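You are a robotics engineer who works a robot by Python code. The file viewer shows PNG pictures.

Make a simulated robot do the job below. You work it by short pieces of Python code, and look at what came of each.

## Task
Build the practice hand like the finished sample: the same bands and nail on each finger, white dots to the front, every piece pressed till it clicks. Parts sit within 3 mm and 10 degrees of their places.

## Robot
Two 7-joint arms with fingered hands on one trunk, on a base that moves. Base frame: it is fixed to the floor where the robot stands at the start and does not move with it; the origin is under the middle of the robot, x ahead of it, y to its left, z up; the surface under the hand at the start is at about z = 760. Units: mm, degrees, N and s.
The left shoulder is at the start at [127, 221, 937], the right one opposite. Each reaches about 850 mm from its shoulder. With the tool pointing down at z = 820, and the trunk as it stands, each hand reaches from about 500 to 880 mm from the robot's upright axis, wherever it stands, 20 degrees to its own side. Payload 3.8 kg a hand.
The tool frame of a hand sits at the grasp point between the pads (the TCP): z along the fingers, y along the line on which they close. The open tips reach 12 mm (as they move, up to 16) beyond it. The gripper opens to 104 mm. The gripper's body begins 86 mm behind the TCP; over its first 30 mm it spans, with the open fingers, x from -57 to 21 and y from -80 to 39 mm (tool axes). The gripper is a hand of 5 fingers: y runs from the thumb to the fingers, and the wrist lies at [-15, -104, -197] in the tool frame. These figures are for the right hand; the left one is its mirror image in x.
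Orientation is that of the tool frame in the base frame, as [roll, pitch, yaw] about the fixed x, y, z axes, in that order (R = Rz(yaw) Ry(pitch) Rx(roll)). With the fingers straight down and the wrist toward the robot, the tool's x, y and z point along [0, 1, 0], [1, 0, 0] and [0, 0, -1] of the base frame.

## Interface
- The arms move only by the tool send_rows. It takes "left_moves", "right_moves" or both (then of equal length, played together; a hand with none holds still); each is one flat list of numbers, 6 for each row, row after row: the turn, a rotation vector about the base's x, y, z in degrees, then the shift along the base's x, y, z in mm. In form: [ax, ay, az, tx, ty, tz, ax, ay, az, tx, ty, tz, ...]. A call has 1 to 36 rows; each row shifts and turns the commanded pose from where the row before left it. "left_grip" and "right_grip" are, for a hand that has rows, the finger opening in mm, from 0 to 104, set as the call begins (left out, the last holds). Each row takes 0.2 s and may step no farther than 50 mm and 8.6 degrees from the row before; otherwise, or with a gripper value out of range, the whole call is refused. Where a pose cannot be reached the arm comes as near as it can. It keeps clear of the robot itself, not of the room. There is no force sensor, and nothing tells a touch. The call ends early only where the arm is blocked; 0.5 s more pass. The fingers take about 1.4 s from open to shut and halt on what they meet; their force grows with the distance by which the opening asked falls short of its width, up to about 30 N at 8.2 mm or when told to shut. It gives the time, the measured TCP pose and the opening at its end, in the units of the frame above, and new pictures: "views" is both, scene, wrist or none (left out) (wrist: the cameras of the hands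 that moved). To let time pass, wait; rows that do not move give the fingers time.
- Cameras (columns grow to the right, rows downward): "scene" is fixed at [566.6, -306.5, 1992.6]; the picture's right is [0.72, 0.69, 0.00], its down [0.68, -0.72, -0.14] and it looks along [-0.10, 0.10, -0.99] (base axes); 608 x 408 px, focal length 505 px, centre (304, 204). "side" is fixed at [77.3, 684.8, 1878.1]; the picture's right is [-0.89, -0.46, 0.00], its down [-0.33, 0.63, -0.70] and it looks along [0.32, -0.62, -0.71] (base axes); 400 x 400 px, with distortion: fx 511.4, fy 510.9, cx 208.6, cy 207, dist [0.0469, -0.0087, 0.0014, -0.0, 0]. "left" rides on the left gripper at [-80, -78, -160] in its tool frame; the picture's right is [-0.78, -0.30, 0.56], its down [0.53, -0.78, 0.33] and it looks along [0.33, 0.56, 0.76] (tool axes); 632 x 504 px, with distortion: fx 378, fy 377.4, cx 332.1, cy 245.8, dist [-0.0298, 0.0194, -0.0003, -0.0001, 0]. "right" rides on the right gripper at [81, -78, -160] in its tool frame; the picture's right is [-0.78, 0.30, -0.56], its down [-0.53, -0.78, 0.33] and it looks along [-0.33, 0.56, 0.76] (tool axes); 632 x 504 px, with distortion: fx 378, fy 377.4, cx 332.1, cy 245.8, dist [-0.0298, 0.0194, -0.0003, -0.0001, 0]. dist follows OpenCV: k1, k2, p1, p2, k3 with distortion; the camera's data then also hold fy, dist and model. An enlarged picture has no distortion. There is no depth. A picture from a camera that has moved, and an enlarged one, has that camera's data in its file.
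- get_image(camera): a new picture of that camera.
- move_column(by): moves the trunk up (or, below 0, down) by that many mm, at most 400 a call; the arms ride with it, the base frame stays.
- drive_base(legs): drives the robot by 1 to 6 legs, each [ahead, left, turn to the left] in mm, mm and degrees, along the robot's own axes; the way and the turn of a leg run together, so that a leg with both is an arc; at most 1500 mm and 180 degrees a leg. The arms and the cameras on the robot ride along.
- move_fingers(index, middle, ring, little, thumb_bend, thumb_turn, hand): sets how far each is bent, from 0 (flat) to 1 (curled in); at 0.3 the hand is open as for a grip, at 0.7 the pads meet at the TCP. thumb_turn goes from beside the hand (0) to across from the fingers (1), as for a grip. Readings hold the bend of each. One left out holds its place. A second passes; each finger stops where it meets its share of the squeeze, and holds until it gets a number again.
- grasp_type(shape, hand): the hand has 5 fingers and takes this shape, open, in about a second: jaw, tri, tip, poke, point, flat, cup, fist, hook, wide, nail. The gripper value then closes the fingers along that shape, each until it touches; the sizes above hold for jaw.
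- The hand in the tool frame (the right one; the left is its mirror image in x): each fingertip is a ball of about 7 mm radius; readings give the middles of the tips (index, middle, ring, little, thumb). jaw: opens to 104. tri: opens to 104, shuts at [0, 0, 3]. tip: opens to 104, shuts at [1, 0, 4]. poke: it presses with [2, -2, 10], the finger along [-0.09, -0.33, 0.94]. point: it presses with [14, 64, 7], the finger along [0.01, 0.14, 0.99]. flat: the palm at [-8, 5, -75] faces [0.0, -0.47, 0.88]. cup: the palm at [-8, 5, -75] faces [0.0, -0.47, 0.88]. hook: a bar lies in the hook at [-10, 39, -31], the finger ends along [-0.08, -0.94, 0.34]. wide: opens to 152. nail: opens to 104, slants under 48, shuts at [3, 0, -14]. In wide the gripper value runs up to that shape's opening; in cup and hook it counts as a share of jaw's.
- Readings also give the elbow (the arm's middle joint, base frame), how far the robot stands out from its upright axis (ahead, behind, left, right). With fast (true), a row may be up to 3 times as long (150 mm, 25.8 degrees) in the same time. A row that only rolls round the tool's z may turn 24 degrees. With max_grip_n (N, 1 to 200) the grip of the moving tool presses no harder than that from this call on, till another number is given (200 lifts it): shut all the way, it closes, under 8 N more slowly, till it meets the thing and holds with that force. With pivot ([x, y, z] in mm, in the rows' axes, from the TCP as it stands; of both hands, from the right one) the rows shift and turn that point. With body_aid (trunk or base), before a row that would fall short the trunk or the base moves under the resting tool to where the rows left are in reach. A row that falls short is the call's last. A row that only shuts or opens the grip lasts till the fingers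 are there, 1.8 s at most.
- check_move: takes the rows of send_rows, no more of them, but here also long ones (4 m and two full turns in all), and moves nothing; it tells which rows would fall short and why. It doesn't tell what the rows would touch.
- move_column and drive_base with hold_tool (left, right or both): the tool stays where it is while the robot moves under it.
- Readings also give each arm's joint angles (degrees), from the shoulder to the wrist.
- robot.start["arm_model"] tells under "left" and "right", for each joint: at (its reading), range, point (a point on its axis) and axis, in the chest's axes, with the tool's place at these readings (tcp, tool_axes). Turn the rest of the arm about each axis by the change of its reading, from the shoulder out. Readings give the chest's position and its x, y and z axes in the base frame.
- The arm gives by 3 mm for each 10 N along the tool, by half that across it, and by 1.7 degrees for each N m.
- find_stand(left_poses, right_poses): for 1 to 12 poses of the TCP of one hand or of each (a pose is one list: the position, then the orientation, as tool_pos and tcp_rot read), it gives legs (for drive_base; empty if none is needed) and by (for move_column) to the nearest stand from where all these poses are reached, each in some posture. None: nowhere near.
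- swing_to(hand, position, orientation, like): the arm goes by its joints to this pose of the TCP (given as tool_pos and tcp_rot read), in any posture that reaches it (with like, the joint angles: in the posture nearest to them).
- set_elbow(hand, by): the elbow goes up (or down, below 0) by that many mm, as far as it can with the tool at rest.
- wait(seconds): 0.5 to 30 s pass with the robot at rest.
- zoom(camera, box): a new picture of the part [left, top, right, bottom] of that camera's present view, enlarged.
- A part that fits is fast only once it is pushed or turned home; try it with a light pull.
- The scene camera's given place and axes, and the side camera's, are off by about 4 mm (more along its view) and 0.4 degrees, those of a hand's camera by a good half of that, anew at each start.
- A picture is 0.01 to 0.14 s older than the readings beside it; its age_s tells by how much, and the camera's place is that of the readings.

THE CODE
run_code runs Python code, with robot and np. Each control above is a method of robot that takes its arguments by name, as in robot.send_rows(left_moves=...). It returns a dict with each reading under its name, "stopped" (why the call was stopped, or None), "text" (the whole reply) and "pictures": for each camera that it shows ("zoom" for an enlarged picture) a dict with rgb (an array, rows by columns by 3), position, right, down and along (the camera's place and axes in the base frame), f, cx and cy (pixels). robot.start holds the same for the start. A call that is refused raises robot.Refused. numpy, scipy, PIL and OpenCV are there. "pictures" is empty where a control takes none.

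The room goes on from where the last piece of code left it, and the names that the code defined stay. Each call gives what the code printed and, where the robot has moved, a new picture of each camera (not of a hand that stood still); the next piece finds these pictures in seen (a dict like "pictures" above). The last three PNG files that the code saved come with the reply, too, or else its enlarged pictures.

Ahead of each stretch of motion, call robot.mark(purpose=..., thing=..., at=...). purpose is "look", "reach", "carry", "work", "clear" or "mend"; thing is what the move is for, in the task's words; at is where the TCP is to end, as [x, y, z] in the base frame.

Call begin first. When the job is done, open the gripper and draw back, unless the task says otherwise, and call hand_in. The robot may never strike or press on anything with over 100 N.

Request:
begin()

```text
The code runs in /workdir/runs/start0.
clock: 0.0
left_tool_pos: [490.5, 165.5, 1156.8]
left_tcp_rot: [180.0, 0.0, 90.0]
left_opening: 103.7
left_shape: jaw
left_bend: [0.3, 0.3, 0.3, 0.3, 0.3, 0.97]
left_fingertips: [[-6.0, 58.1, 3.2], [11.0, 59.1, 4.6], [27.6, 59.9, -0.3], [42.8, 57.0, -19.1], [0.2, -58.7, 1.6]]
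left_joint angles: [157.8, 39.2, -69.0, 86.4, 93.6, -115.2, 48.9]
left_elbow: [300.1, 382.6, 1112.1]
right_tool_pos: [460.7, -191.9, 1146.7]
right_tcp_rot: [179.9, 0.1, 90.1]
right_opening: 103.4
right_shape: jaw
right_bend: [0.3, 0.3, 0.3, 0.3, 0.3, 0.97]
right_fingertips: [[5.5, 57.9, 3.8], [-11.2, 58.7, 3.9], [-27.6, 59.3, 0.3], [-42.9, 57.4, -18.7], [0.0, -59.4, 2.3]]
right_joint angles: [21.2, 137.5, 55.2, 93.8, 124.3, -90.9, 40.3]
right_elbow: [157.9, -397.0, 1167.2]
trunk travel left (down, up): [-50.0, 406.0]
robot x, y, heading: [1.7, -1.3, 0.3]
stands out: [566.0, 316.0, 461.0, 480.0]
chest position: [90.9, 0.2, 952.4]
chest axes: [[0.9097, 0.0, -0.4153], [0.0, 1.0, 0.0], [0.4153, 0.0, 0.9097]]
at 0 s; pictures: scene, right, left, side
```

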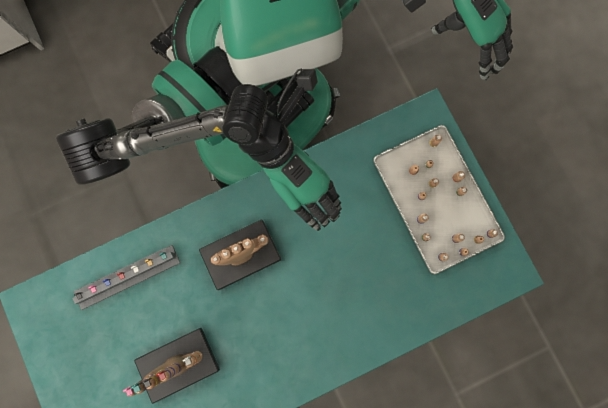

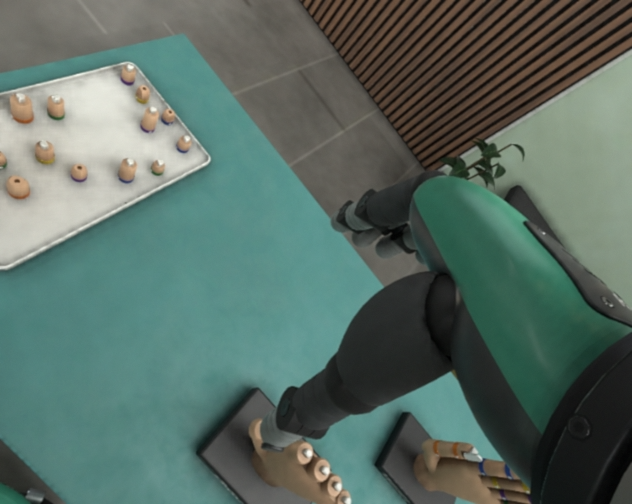

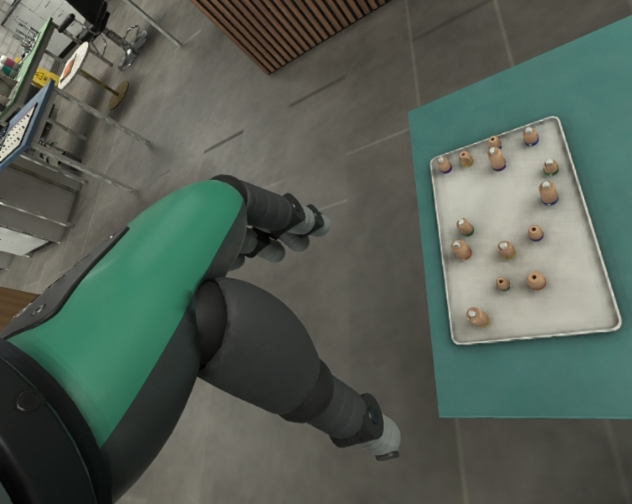

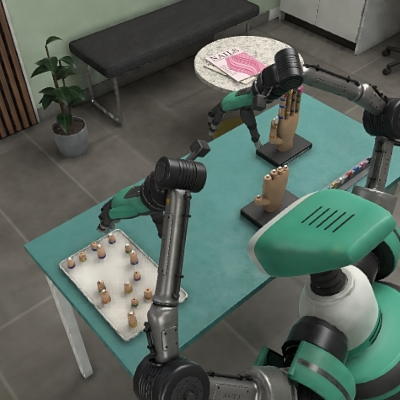

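```python
from PIL import Image
import cv2
print(robot.start.keys())
print(robot.start['arm_model'])
for k,v in robot.start['pictures'].items(): print(k,{a:b for a,b in v.items() if a!='rgb'})
def zz(cam,box,name=None):
    r=robot.zoom(camera=cam,box=box)
    p=r['pictures']['zoom']
    if name: Image.fromarray(p['rgb']).save(name)
    return p
z1=zz('scene',[110,310,230,408],'a.png')
z2=zz('scene',[190,205,300,300],'b.png')
z3=zz('scene',[360,115,520,285],'c.png')
print({a:b for a,b in z1.items() if a!='rgb'}, z1['rgb'].shape)
```

```text
dict_keys(['stopped', 'text', 'clock', 'left_tool_pos', 'left_tcp_rot', 'left_opening', 'left_shape', 'left_bend', 'left_fingertips', 'left_joint angles', 'left_elbow', 'right_tool_pos', 'right_tcp_rot', 'right_opening', 'right_shape', 'right_bend', 'right_fingertips', 'right_joint angles', 'right_elbow', 'trunk travel left (down, up)', 'robot x, y, heading', 'stands out', 'chest position', 'chest axes', 'pictures', 'arm_model'])
{'left': {'at': [157.75, 39.17, -68.97, 86.38, 93.64, -115.17, 48.92], 'range': [[-66.0, 170.0], [-23.0, 147.0], [-147.0, 147.0], [2.0, 144.0], [-164.0, 164.0], [-115.0, 115.0], [-172.0, 172.0]], 'point': [[39.6, 152.1, 0.1], [39.6, 221.1, 0.1], [65.3, 276.4, 63.0], [122.0, 384.2, 229.9], [121.4, 332.6, 325.9], [101.2, 180.4, 487.7], [149.6, 180.4, 461.5]], 'axis': [[0.0, -1.0, 0.0], [-0.9257, 0.0, 0.3783], [-0.2933, -0.6317, -0.7176], [0.9498, -0.2782, -0.1433], [0.0903, 0.6822, -0.7255], [-0.3592, -0.6572, -0.6627], [-0.8791, -0.0001, 0.4766]], 'slides': [False, False, False, False, False, False, False], 'tcp': [278.2, 165.4, 351.7], 'tool_axes': [[-0.0001, 1.0, -0.0001], [0.9097, 0.0001, 0.4153], [0.4153, 0.0, -0.9097]]}, 'right': {'at': [21.17, 137.55, 55.18, 93.75, 124.31, -90.85, 40.31], 'range': [[-66.0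, 170.0], [-23.0, 147.0], [-147.0, 147.0], [2.0, 144.0], [-164.0, 164.0], [-115.0, 115.0], [-172.0, 172.0]], 'point': [[39.6, -152.1, 0.1], [39.6, -221.1, 0.1], [16.2, -280.2, 60.4], [-28.5, -400.3, 222.4], [0.9, -351.0, 315.1], [78.7, -206.3, 466.0], [127.1, -206.3, 439.9]], 'axis': [[0.0, -1.0, 0.0], [-0.9324, 0.0, -0.3615], [-0.2667, -0.675, 0.6879], [-0.9047, 0.4214, 0.0626], [0.3489, 0.6486, 0.6765], [0.308, -0.7611, 0.5708], [0.8798, -0.0004, -0.4753]], 'slides': [False, False, False, False, False, False, False], 'tcp': [255.8, -191.5, 330.2], 'tool_axes': [[-0.0007, 1.0, -0.0022], [0.9091, 0.0015, 0.4166], [0.4166, -0.0017, -0.9091]]}}
scene {'position': array([ 566.6, -306.5, 1992.6]), 'right': array([0.7231, 0.6907, 0.    ]), 'down': array([ 0.6835, -0.7156, -0.1442]), 'along': array([-0.0996,  0.1043, -0.9895]), 'f': 504.7, 'cx': 304.0, 'cy': 204.0, 'age_s': 0.026}
right {'position': array([ 382.8, -111. , 1305.7]), 'right': array([ 0.2969, -0.7748,  0.5581]), 'down': array([-0.7756, -0.5367, -0.3324]), 'along': array([ 0.557 , -0.3342, -0.7603]), 'f': 378.0, 'cx': 332.1, 'cy': 245.8, 'fy': 377.4, 'dist': array([-0.0298,  0.0194, -0.0003, -0.0001,  0.    ]), 'model': 'radial', 'age_s': 0.019}
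left {'position': array([ 411.7,   84.7, 1316.4]), 'right': array([-0.2959, -0.7766, -0.5563]), 'down': array([-0.7774,  0.5341, -0.3321]), 'along': array([ 0.5549,  0.3342, -0.7618]), 'f': 378.0, 'cx': 332.1, 'cy': 245.8, 'fy': 377.4, 'dist': array([-0.0298,  0.0194, -0.0003, -0.0001,  0.    ]), 'model': 'radial', 'age_s': 0.044}
side {'position': array([  77.3,  684.8, 1878.1]), 'right': array([-0.8883, -0.4592,  0.    ]), 'down': array([-0.3264,  0.6315, -0.7034]), 'along': array([ 0.323 , -0.6248, -0.7108]), 'f': 511.4, 'cx': 208.6, 'cy': 207.0, 'fy': 510.9, 'dist': array([ 0.0469, -0.0087,  0.0014, -0.    ,  0.    ]), 'model': 'radial', 'age_s': 0.032}
{'position': array([ 566.6, -306.5, 1992.6]), 'right': array([0.7231, 0.6907, 0.    ]), 'down': array([ 0.6835, -0.7156, -0.1442]), 'along': array([-0.0996,  0.1043, -0.9895]), 'f': 2101.4, 'cx': 861.9, 'cy': -441.3, 'age_s': 0.026} (408, 608, 3)
at 0 s; pictures: a.png, b.png, c.png
```

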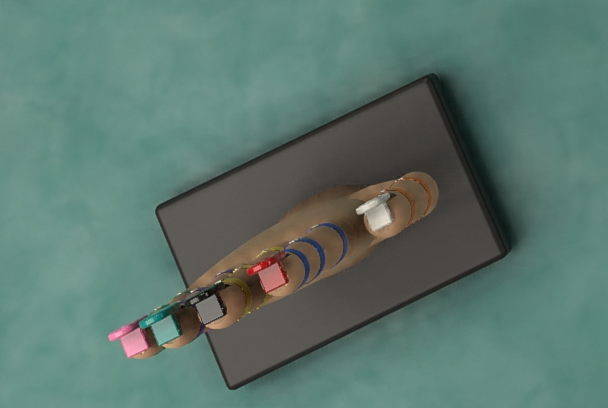

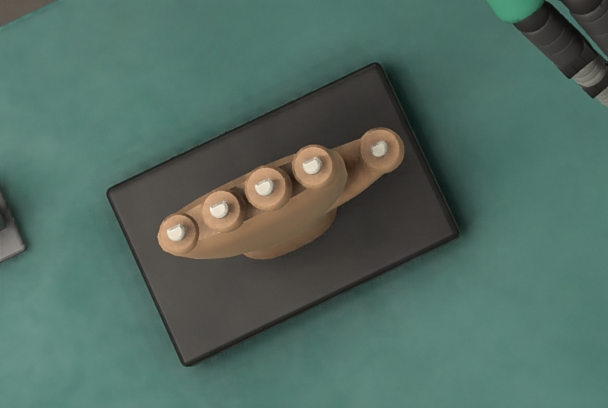

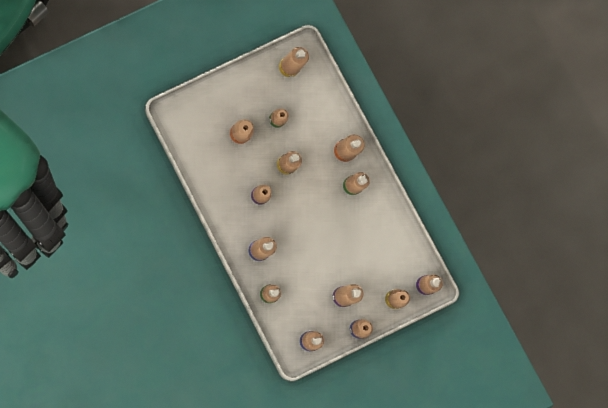

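```python
z1=zz('side',[245,75,325,175],'a.png')
z2=zz('scene',[65,235,190,315],'b.png')
z3=zz('side',[235,155,315,235],'c.png')
```

```text
at 0 s; pictures: a.png, b.png, c.png
```

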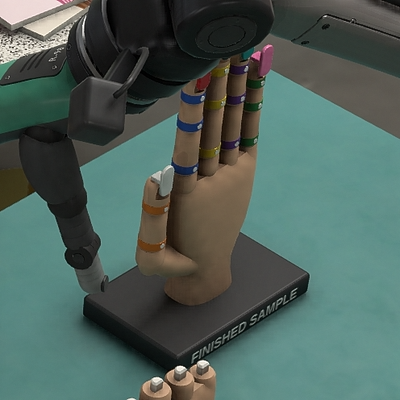

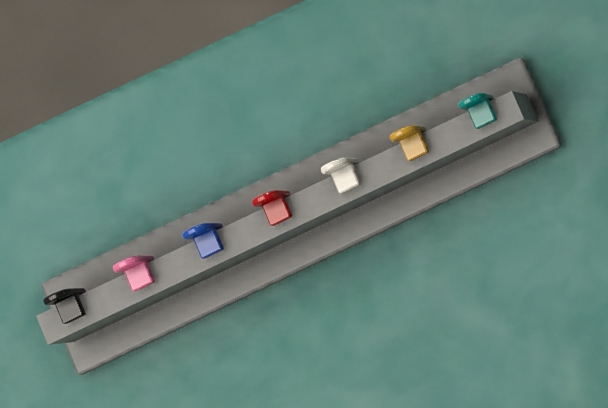

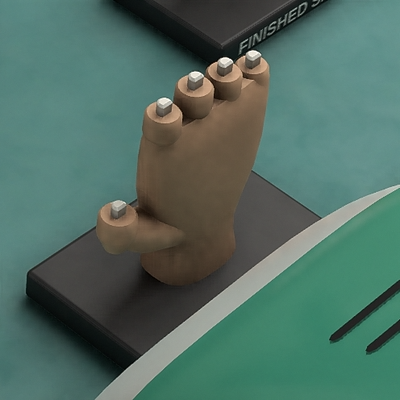

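```python
z1=zz('right',[400,410,560,504],'a.png')
z2=zz('right',[230,400,380,504],'b.png')
z3=zz('left',[420,105,630,350],'c.png')
```

```text
at 0 s; pictures: a.png, b.png, c.png
```

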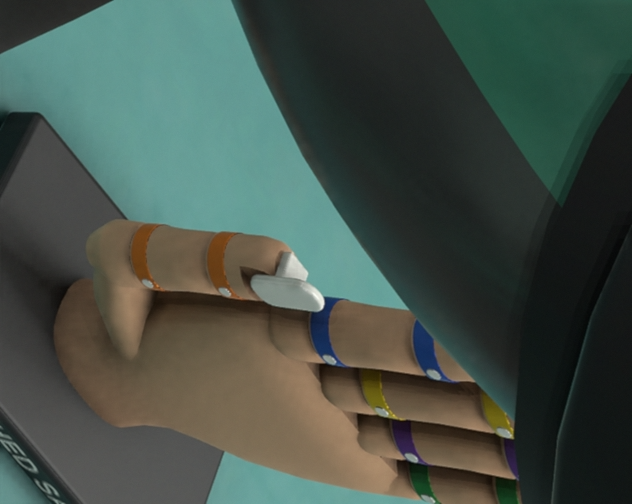

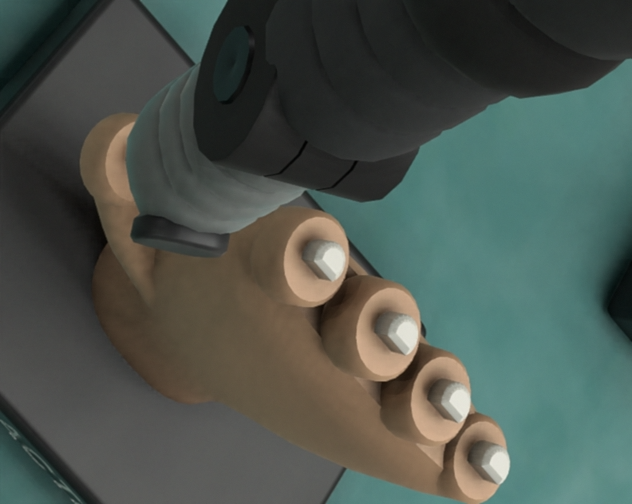

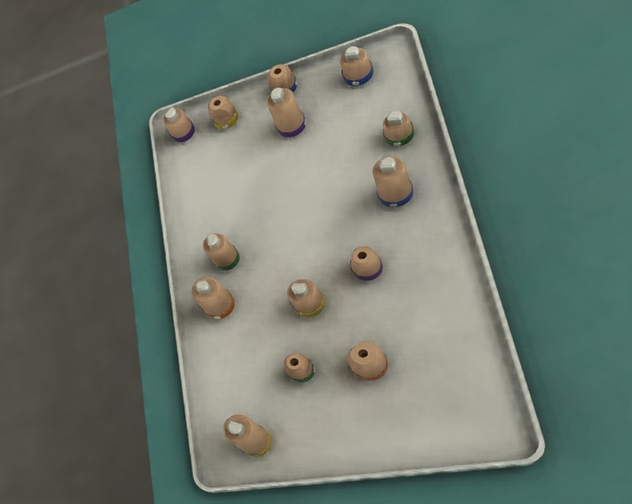

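```python
import time
z1=zz('side',[265,80,315,130],'a.png')
z2=zz('scene',[115,355,185,402],'b.png')
z3=zz('side',[260,110,310,160],'c.png')
for n in 'ac':
    Image.open(n+'.png').resize((900,900),Image.LANCZOS).save(n+'.png')
```

```text
at 0 s; pictures: b.png, a.png, c.png
```

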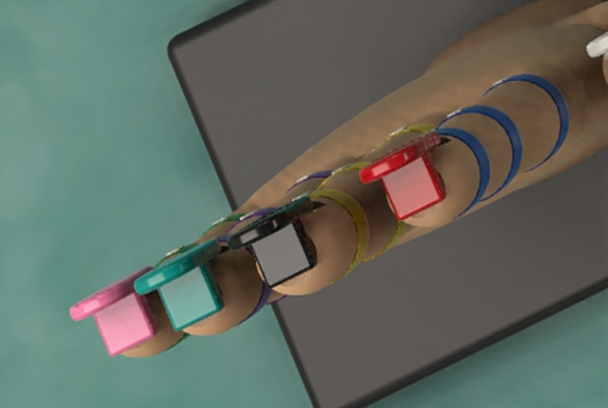

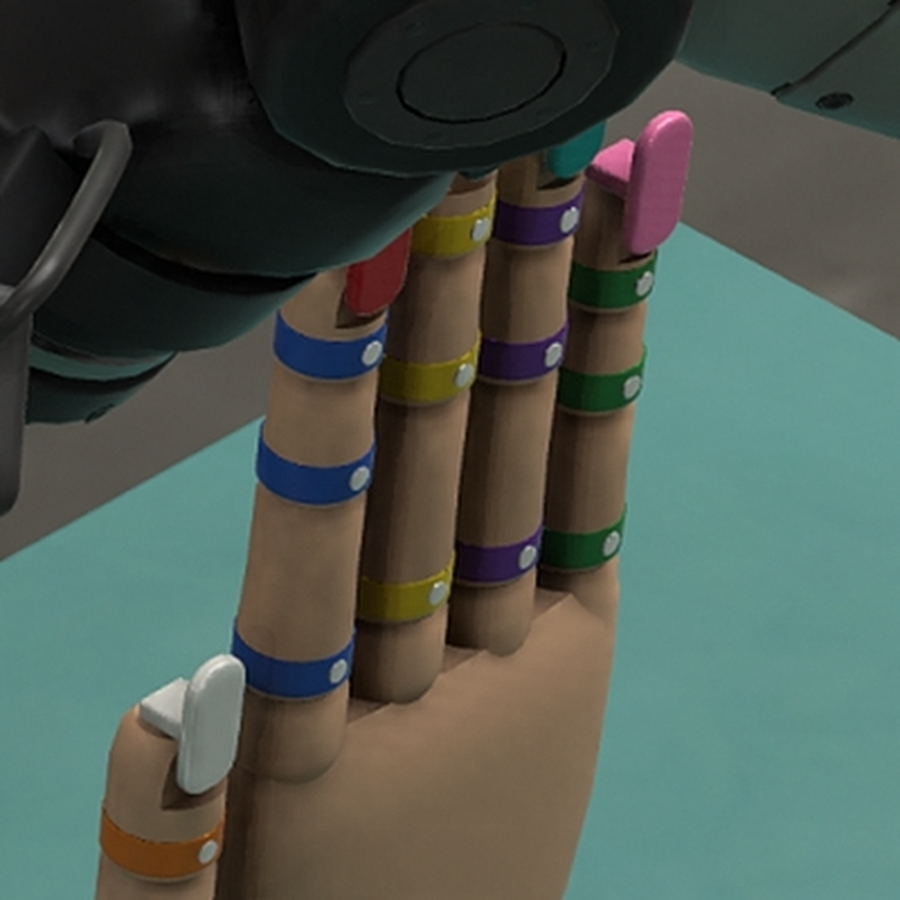

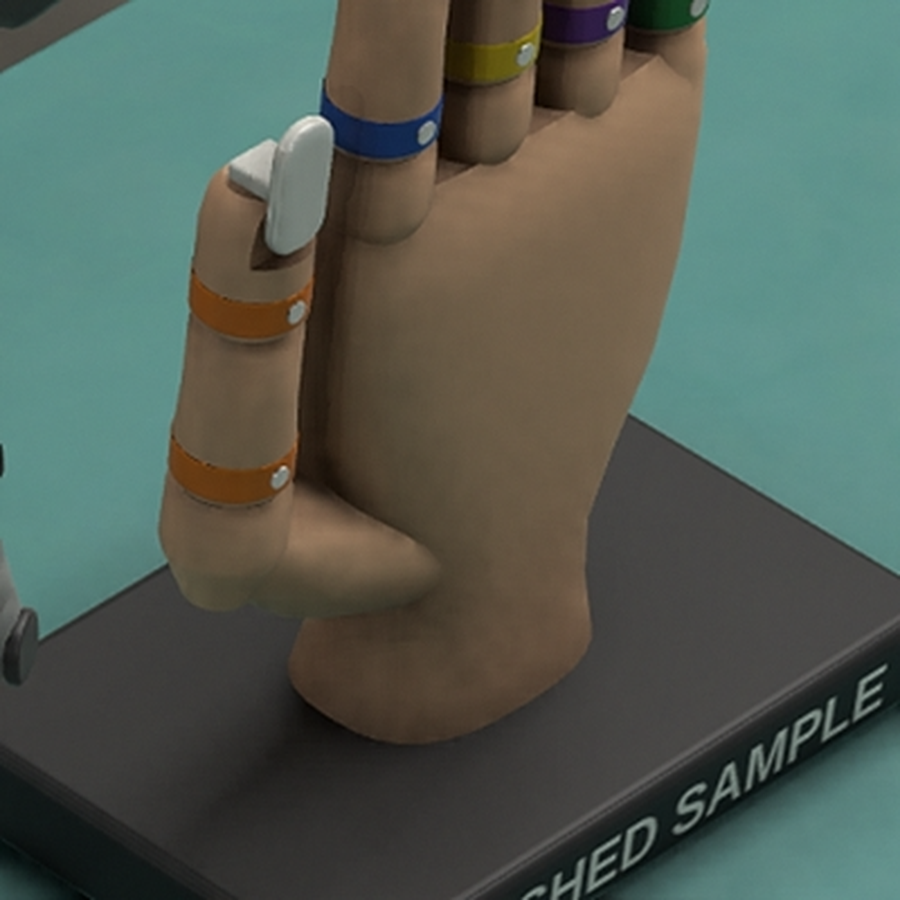

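```python
from scipy.spatial.transform import Rotation as Rot
def ray(p,u,v):
    f=p['f']; fy=p.get('fy',f)
    if 'dist' in p and p['dist'] is not None:
        K=np.array([[f,0,p['cx']],[0,fy,p['cy']],[0,0,1.]])
        x,y=cv2.undistortPoints(np.array([[[u,v]]],float),K,np.array(p['dist'],float))[0,0]
    else:
        x=(u-p['cx'])/f; y=(v-p['cy'])/fy
    d=x*np.array(p['right'])+y*np.array(p['down'])+np.array(p['along'])
    return np.array(p['position'],float), d/np.linalg.norm(d)
def onz(p,u,v,z):
    o,d=ray(p,u,v); return o+d*(z-o[2])/d[2]
def proj(p,X):
    X=np.atleast_2d(np.array(X,float))-np.array(p['position'])
    c=np.stack([X@p['right'],X@p['down'],X@p['along']],1)
    x=c[:,0]/c[:,2]; y=c[:,1]/c[:,2]
    if 'dist' in p and p['dist'] is not None:
        k1,k2,p1,p2,k3=p['dist']; r2=x*x+y*y; s=1+k1*r2+k2*r2*r2+k3*r2**3
        x,y=x*s+2*p1*x*y+p2*(r2+2*x*x), y*s+p1*(r2+2*y*y)+2*p2*x*y
    out=np.stack([p['cx']+p['f']*x,p['cy']+p.get('fy',p['f'])*y],1)
    return out if len(out)>1 else out[0]
def tri(obs):
    A=np.zeros((3,3));b=np.zeros(3);rs=[]
    for p,u,v in obs:
        o,d=ray(p,u,v); M=np.eye(3)-np.outer(d,d); A+=M; b+=M@o; rs.append((o,M))
    X=np.linalg.solve(A,b)
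    return X,[round(float(np.linalg.norm(M@(X-o))),2) for o,M in rs]
def save(p,name,s=1.5,grid=True):
    im=cv2.resize(p['rgb'],None,fx=s,fy=s,interpolation=cv2.INTER_CUBIC)
    if grid:
        H,W=p['rgb'].shape[:2]
        for u in range(0,W,50):
            cv2.line(im,(int((u+.5)*s),0),(int((u+.5)*s),8),(255,255,0),1); cv2.putText(im,str(u),(int(u*s)+2,20),0,0.4,(255,255,0),1)
        for v in range(0,H,50):
            cv2.line(im,(0,int((v+.5)*s)),(8,int((v+.5)*s)),(255,255,0),1); cv2.putText(im,str(v),(10,int(v*s)+5),0,0.4,(255,255,0),1)
    Image.fromarray(im).save(name)
np.set_printoptions(precision=2,suppress=True,linewidth=160)
hs=zz('scene',[200,222,285,279]); save(hs,'a.png')
hd=zz('side',[250,160,300,210]); save(hd,'b.png',2.2)
hr=zz('right',[250,420,356,504]); save(hr,'c.png')
print(hs['f']/504.7,hd['f']/511.4,hr['f']/378)
```

```text
7.1533584307509415 7.985725459522879 5.868253968253968
at 0 s; pictures: a.png, b.png, c.png
```

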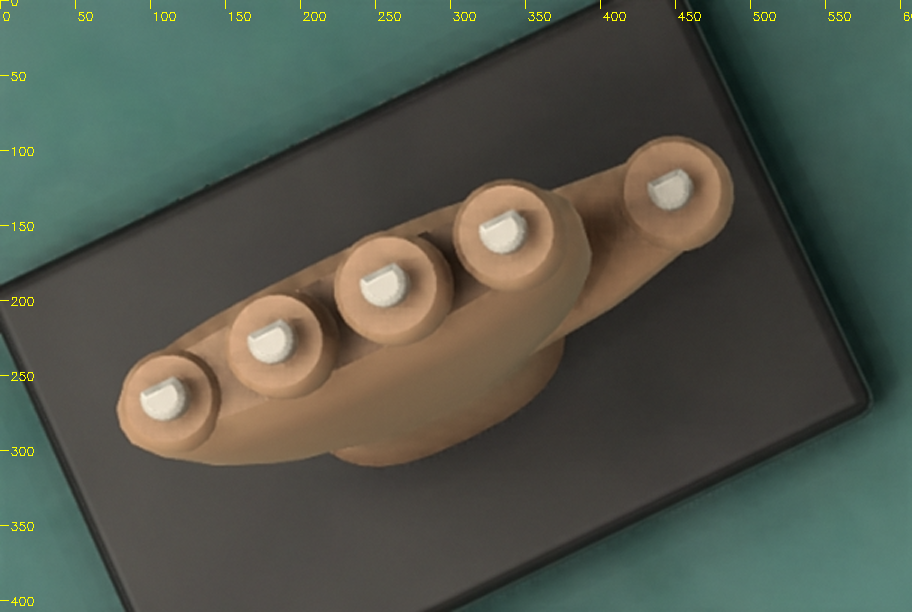

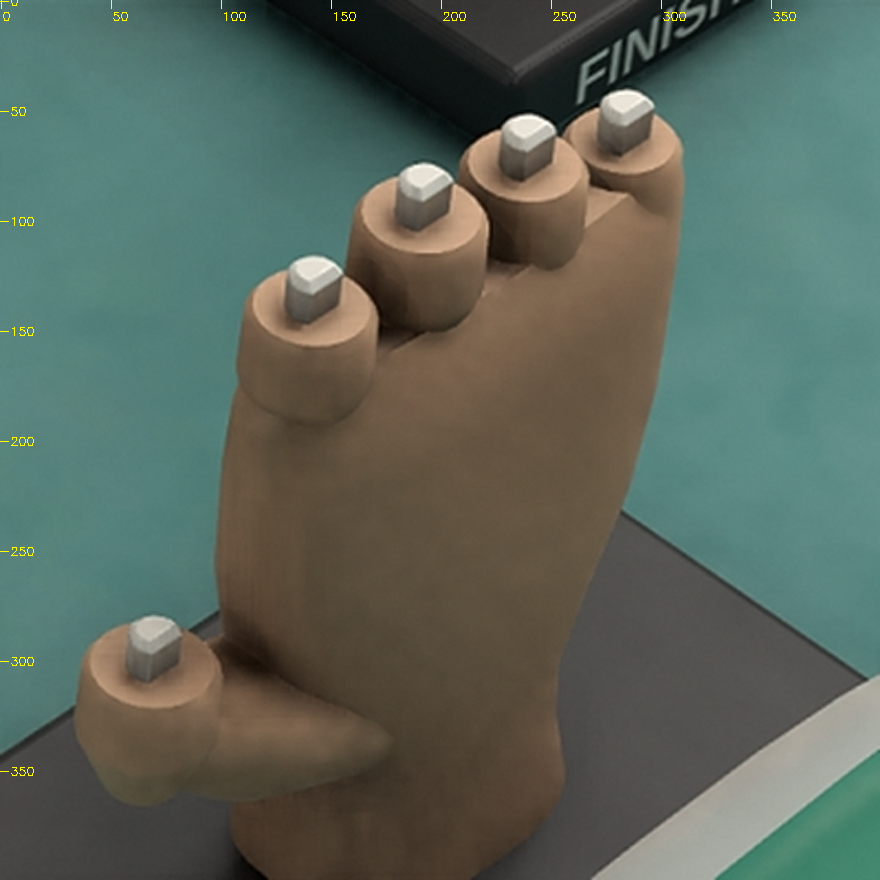

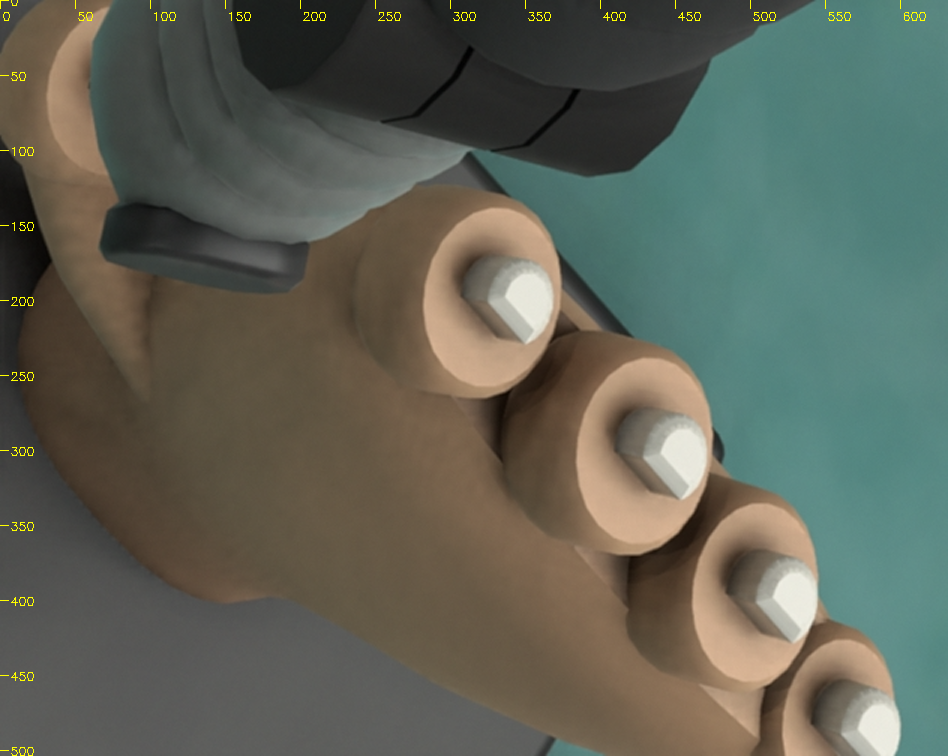

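```python
S=np.array([[672,189],[504,231],[383,285],[270,341],[163,398]])/1.5
D=np.array([[153,631],[315,270],[426,178],[529,129],[627,104]])/2.2
Rr=[None,np.array([525,296])/1.5,np.array([680,453])/1.5,np.array([791,596])/1.5,np.array([872,722])/1.5]
for i in range(5):
    print(i,tri([(hs,*S[i]),(hd,*D[i])]), tri([(hs,*S[i]),(hr,*Rr[i])]) if i else '', tri([(hd,*D[i]),(hr,*Rr[i])]) if i else '')
P0=robot.start['pictures']
for uv in [(437,89),(543,284),(0,292),(300,406)]: print(onz(P0['scene'],*uv,760))
t1=zz('scene',[395,125,485,205]); save(t1,'a.png',2)
t2=zz('scene',[405,195,505,270]); save(t2,'b.png',2)
t3=zz('side',[55,225,190,345]); save(t3,'c.png',2.5)
```

```text
0 (array([ 437.04, -311.66,  861.51]), [4.77, 4.77])  
1 (array([ 425.69, -340.27,  921.92]), [4.58, 4.58]) (array([ 427.72, -339.21,  920.68]), [2.15, 2.15]) (array([ 423.45, -340.3 ,  922.81]), [2.45, 2.45])
2 (array([ 416.64, -364.04,  926.46]), [4.44, 4.44]) (array([ 418.64, -362.92,  925.54]), [2.06, 2.06]) (array([ 414.75, -364.98,  926.23]), [2.41, 2.41])
3 (array([ 407.77, -387.42,  922.31]), [4.4, 4.4]) (array([ 409.79, -386.24,  921.6 ]), [2.0, 2.0]) (array([ 406.15, -389.39,  920.96]), [2.41, 2.41])
4 (array([ 398.98, -410.77,  913.2 ]), [4.49, 4.49]) (array([ 401.21, -409.47,  912.12]), [1.79, 1.79]) (array([ 397.64, -413.48,  910.84]), [2.71, 2.71])
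[483.12 272.5  760.  ]
[994.16  80.62 760.  ]
[  61.27 -836.77  760.  ]
[ 764.61 -527.29  760.  ]
at 0 s; pictures: a.png, b.png, c.png
```

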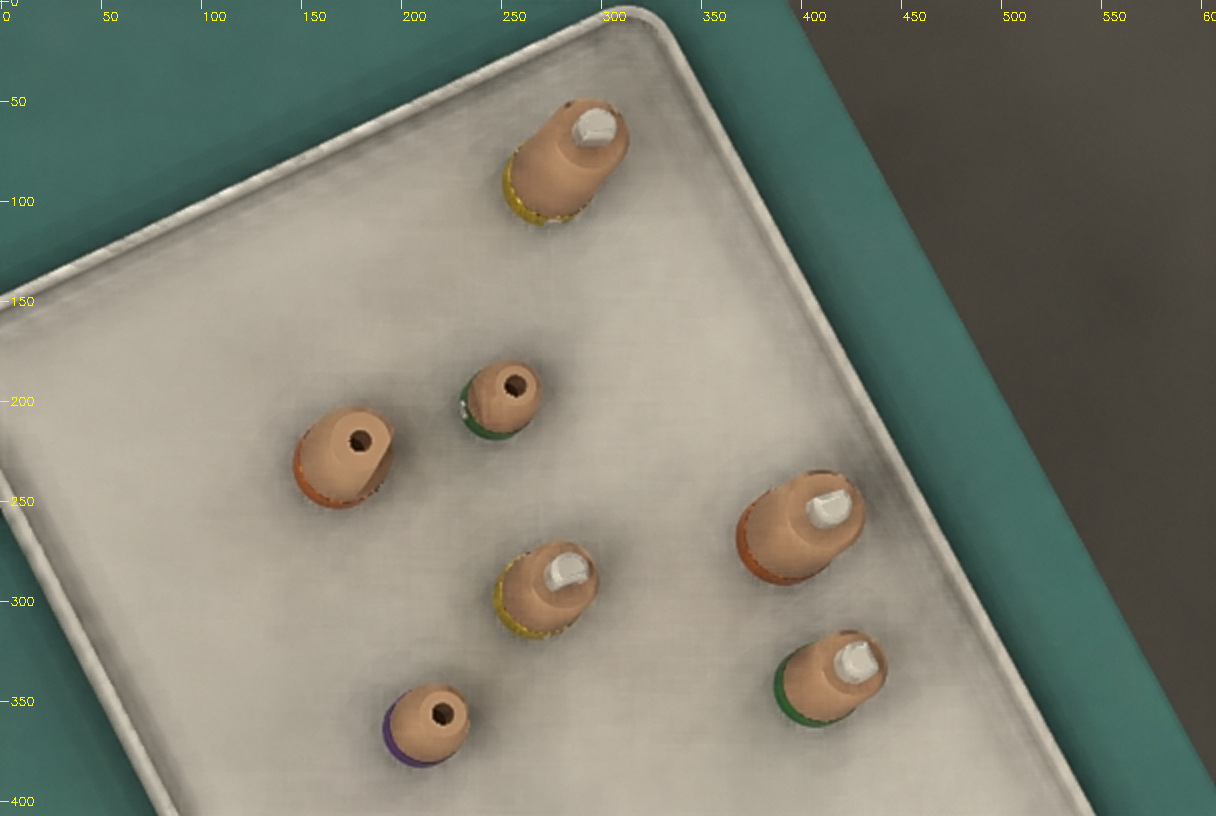

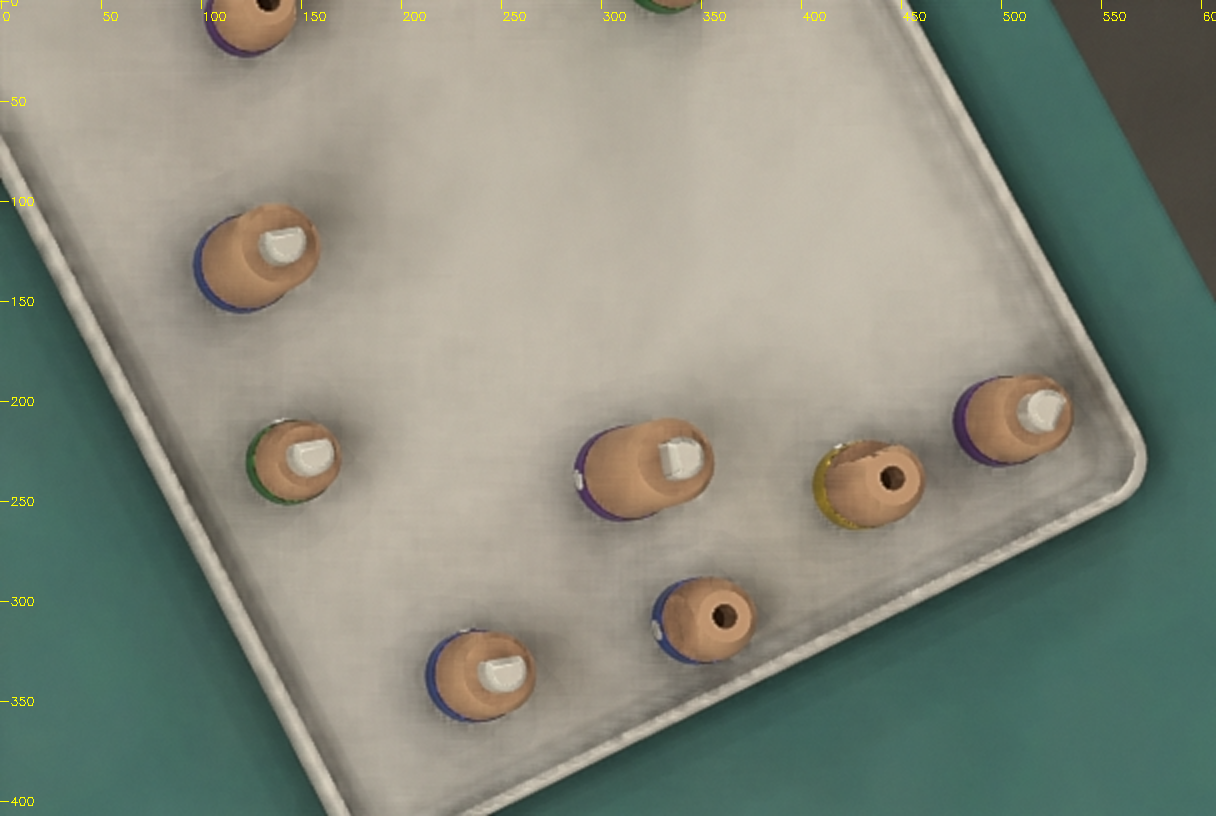

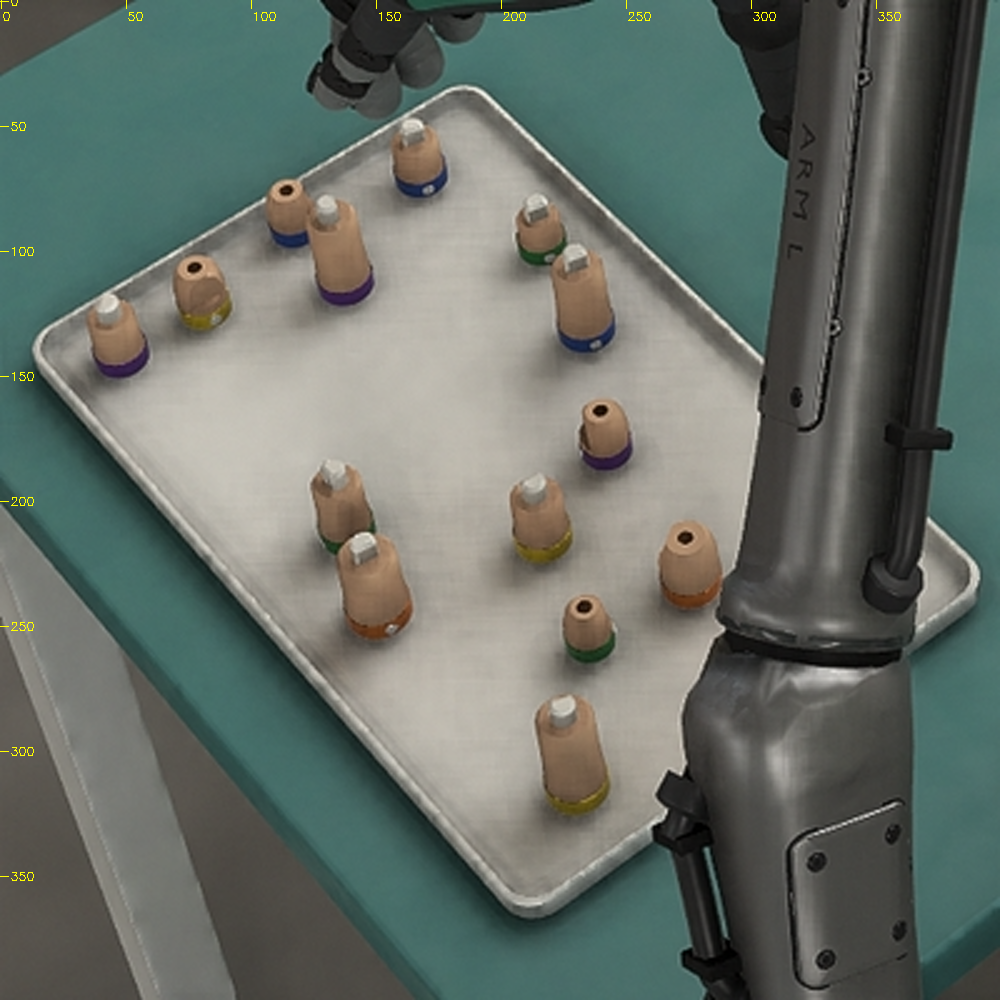

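```python
l1=zz('left',[430,115,565,215]); save(l1,'a.png',2)
l2=zz('left',[435,210,570,335]); save(l2,'b.png',2)
r1=zz('right',[95,55,215,190]); save(r1,'c.png',2)
r2=zz('right',[0,80,110,205])
```

```text
at 0 s; pictures: a.png, b.png, c.png
```

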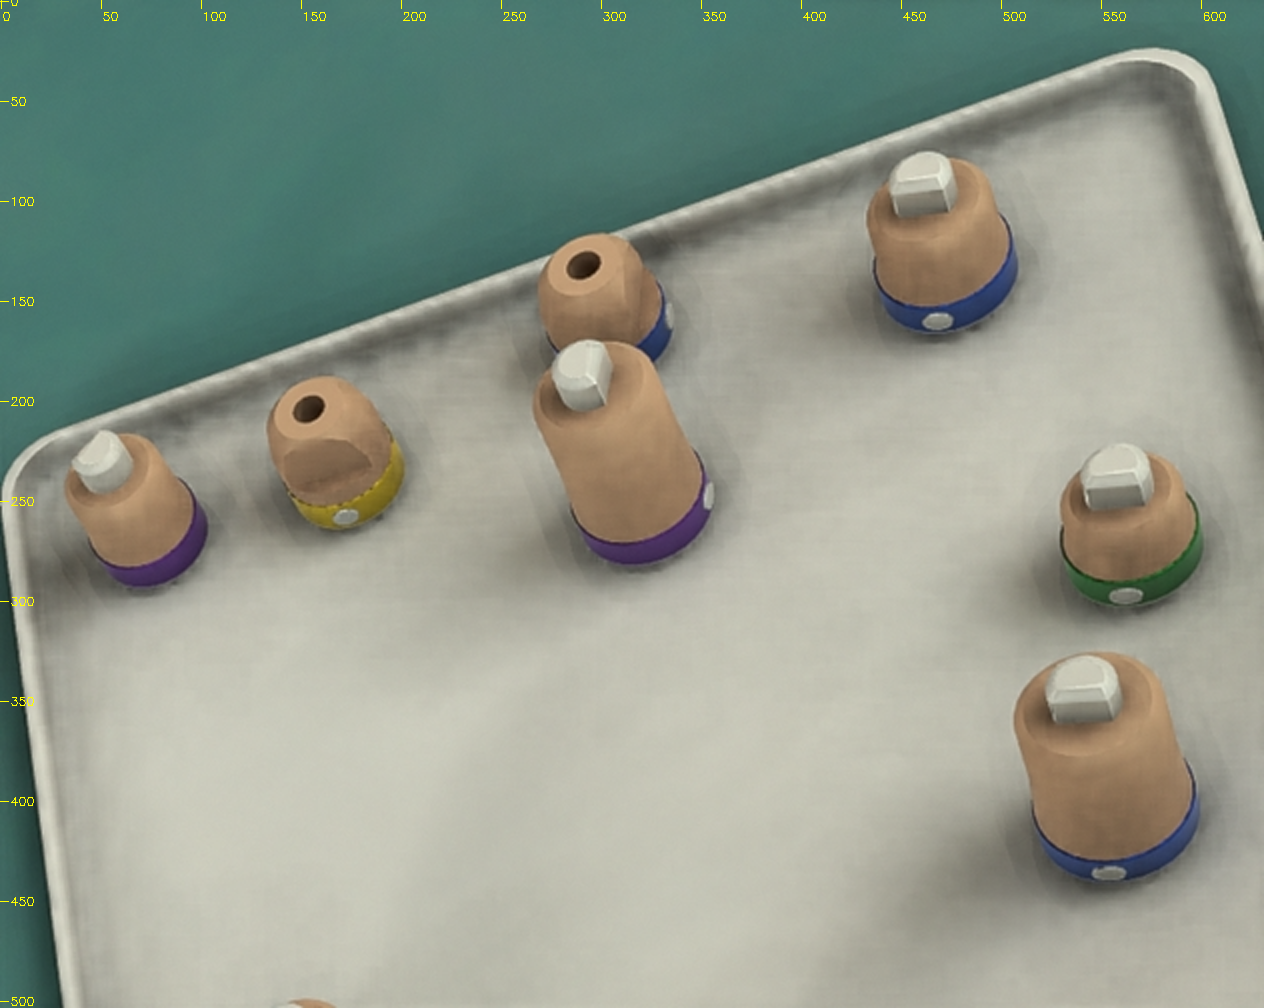

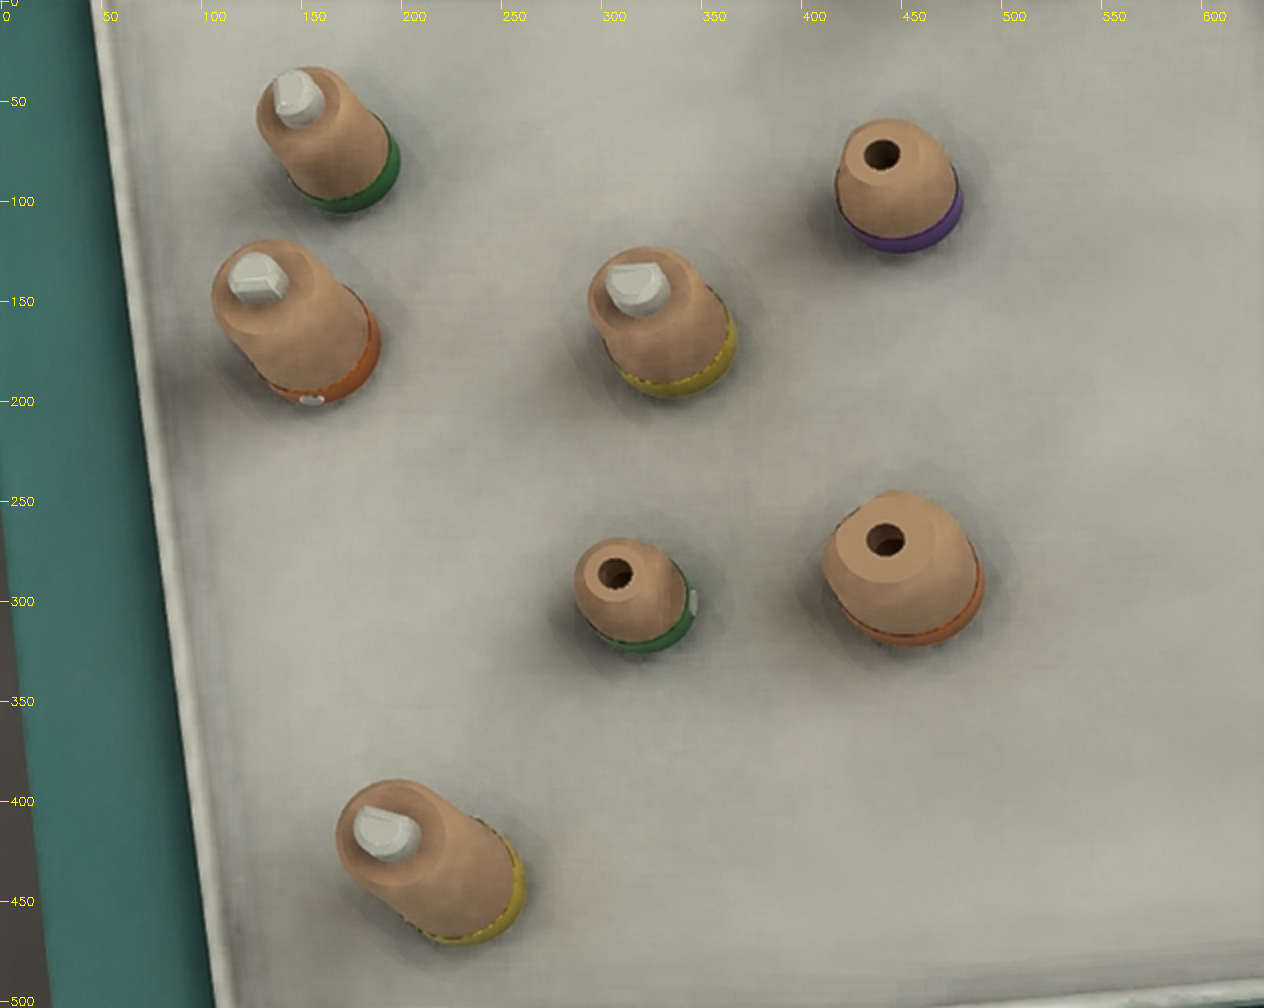

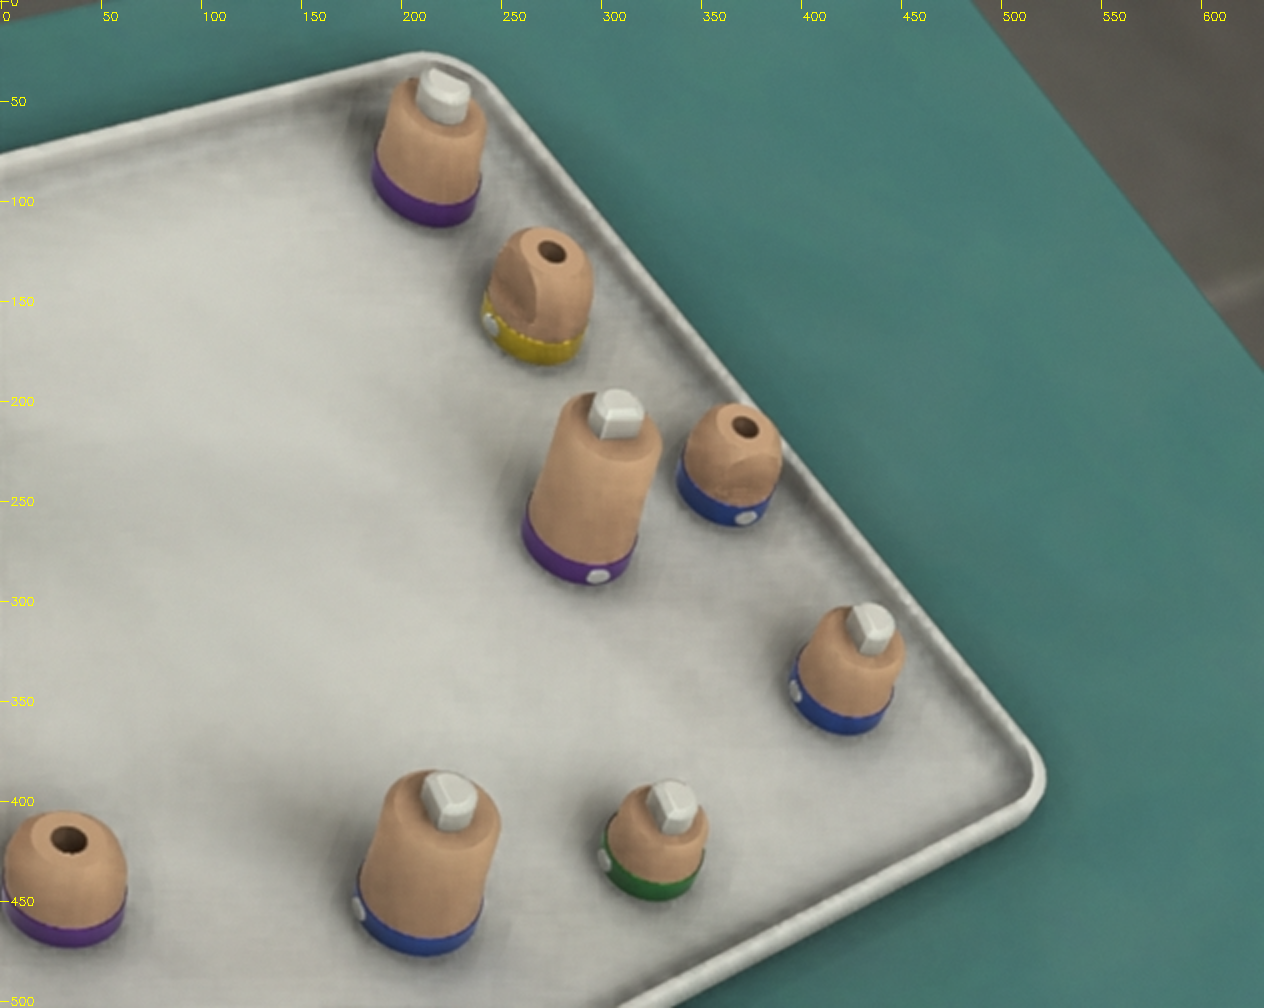

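```python
from scipy.optimize import least_squares
obs=[]
def add(cam,p,s,d):
    for k,(u,v) in d.items(): obs.append((cam,p,k,(u+.5)/s-.5,(v+.5)/s-.5))
add('scene',t1,2,dict(yP=(596,125),gT=(515,385),oT=(360,440),yM=(569,569),oP=(830,507),gP=(857,661),pT=(442,713)))
add('scene',t2,2,dict(bP=(283,244),gM=(311,456),pP=(683,457),yT=(892,478),pM=(1044,408),bT=(724,616),bM=(503,673)))
add('side',t3,2.5,dict(bM=(413,128),bT=(287,190),pP=(326,205),yT=(194,268),pM=(108,304),gM=(537,203),bP=(574,253),pT=(600,410),gP=(333,469),oP=(363,542),yM=(534,485),oT=(685,537),gT=(584,607),yP=(563,706)))
add('left',l1,2,dict(pM=(100,453),yT=(309,408),bT=(584,264),pP=(580,366),bM=(923,173),gM=(1117,466),bP=(1083,680)))
add('left',l2,2,dict(gP=(294,93),oP=(255,273),yM=(635,283),pT=(882,154),gT=(615,573),oT=(885,540),yP=(384,828)))
add('right',r1,2,dict(pM=(445,85),yT=(552,252),pP=(618,406),bT=(745,427),bM=(873,621),gM=(675,799),bP=(452,792),pT=(69,839)))
for i in range(5):
    obs.append(('scene',hs,'k%d'%i,*S[i])); obs.append(('side',hd,'k%d'%i,*D[i]))
    if i: obs.append(('right',hr,'k%d'%i,*Rr[i]))
cams=['scene','side','left','right']
def axes(p):
    A=np.array([p['right'],p['down'],p['along']],float).T
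    U,_,Vt=np.linalg.svd(A); return U@Vt
def corr(p,c):  # c: 3 shift, 3 rot (deg) in the camera's own axes
    A=axes(p); q=dict(p); B=A@Rot.from_rotvec(np.radians(c[3:6])).as_matrix()
    q['position']=np.array(p['position'])+A@c[:3]; q['right'],q['down'],q['along']=B.T; return q
names=sorted(set(o[2] for o in obs))
X0=np.array([tri([(o[1],o[3],o[4]) for o in obs if o[2]==n])[0] for n in names])
sig=dict(scene=[3,3,5,.3,.3,.3],side=[3,3,5,.3,.3,.3],left=[1.6,1.6,2.5,.17,.17,.17],right=[1.6,1.6,2.5,.17,.17,.17])
def res(x):
    C={c:x[6*i:6*i+6] for i,c in enumerate(cams)}; X=x[24:].reshape(-1,3); r=[]
    for c,p,k,u,v in obs: r+=list((proj(corr(p,C[c]),X[names.index(k)])-[u,v])/0.8)
    for c in cams: r+=list(C[c]/sig[c])
    return np.array(r)
s=least_squares(res,np.r_[np.zeros(24),X0.ravel()])
CC={c:s.x[6*i:6*i+6] for i,c in enumerate(cams)}; TOP=dict(zip(names,s.x[24:].reshape(-1,3)))
print(np.sqrt(np.mean(s.fun**2))); print(CC)
for k,v in TOP.items(): print(k,v)
def zat(cam,X,mag=6):
    p=robot.get_image(camera=cam)['pictures'][cam] if cam in('left','right') else P0[cam]
    H,W=p['rgb'].shape[:2]; u,v=proj(corr(p,CC[cam]),X); w,h=W/mag/2,H/mag/2
    if not(0<u<W and 0<v<H): return None
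    u=np.clip(u,w,W-w);v=np.clip(v,h,H-h)
    q=zz(cam,[float(u-w),float(v-h),float(u+w),float(v+h)]); q['cam']=cam; return q
Z0={}
for n in names:
    for c in cams:
        q=zat(c,TOP[n]-[0,0,12])
        if q is not None: Z0[n,c]=q
print(len(Z0), robot.get_image(camera='scene')['clock'])
Image.fromarray(Z0['pP','right']['rgb']).save('a.png')
```

```text
0.3958812406188087
{'scene': array([-1.55,  0.47,  0.94,  0.17, -0.24,  0.12]), 'side': array([ 1.12,  0.7 ,  0.99,  0.04, -0.13, -0.02]), 'left': array([-0.68, -0.48,  1.96,  0.03, -0.24, -0.02]), 'right': array([ 0.13,  0.26, -1.33, -0.22,  0.08, -0.09])}
bM [767.42 -43.78 793.87]
bP [669.58 -10.17 808.93]
bT [795.29   0.06 786.84]
gM [706.5  -36.24 790.01]
gP [693.93 106.11 801.17]
gT [592.28 105.76 785.78]
k0 [ 434.66 -311.87  863.14]
k1 [ 423.38 -340.46  923.51]
k2 [ 414.37 -364.16  928.17]
k3 [ 405.52 -387.46  924.18]
k4 [ 396.98 -410.63  914.89]
oP [664.96 128.36 804.82]
oT [574.31  68.43 791.43]
pM [814.39  79.85 796.16]
pP [762.21  13.84 810.43]
pT [632.5   33.46 787.69]
yM [630.56  77.08 797.28]
yP [563.99 156.09 814.01]
yT [801.88  47.66 788.53]
Traceback (most recent call last):
  File "code8", line 45, in <module>
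    print(len(Z0), robot.get_image(camera='scene')['clock'])
                   ~~~~~~~~~~~~~~~~~~~~~~~~~~~~~~~^^^^^^^^^
KeyError: 'clock'
at 0 s; pictures: 126_zoom.png, 128_zoom.png, 130_zoom.png
```

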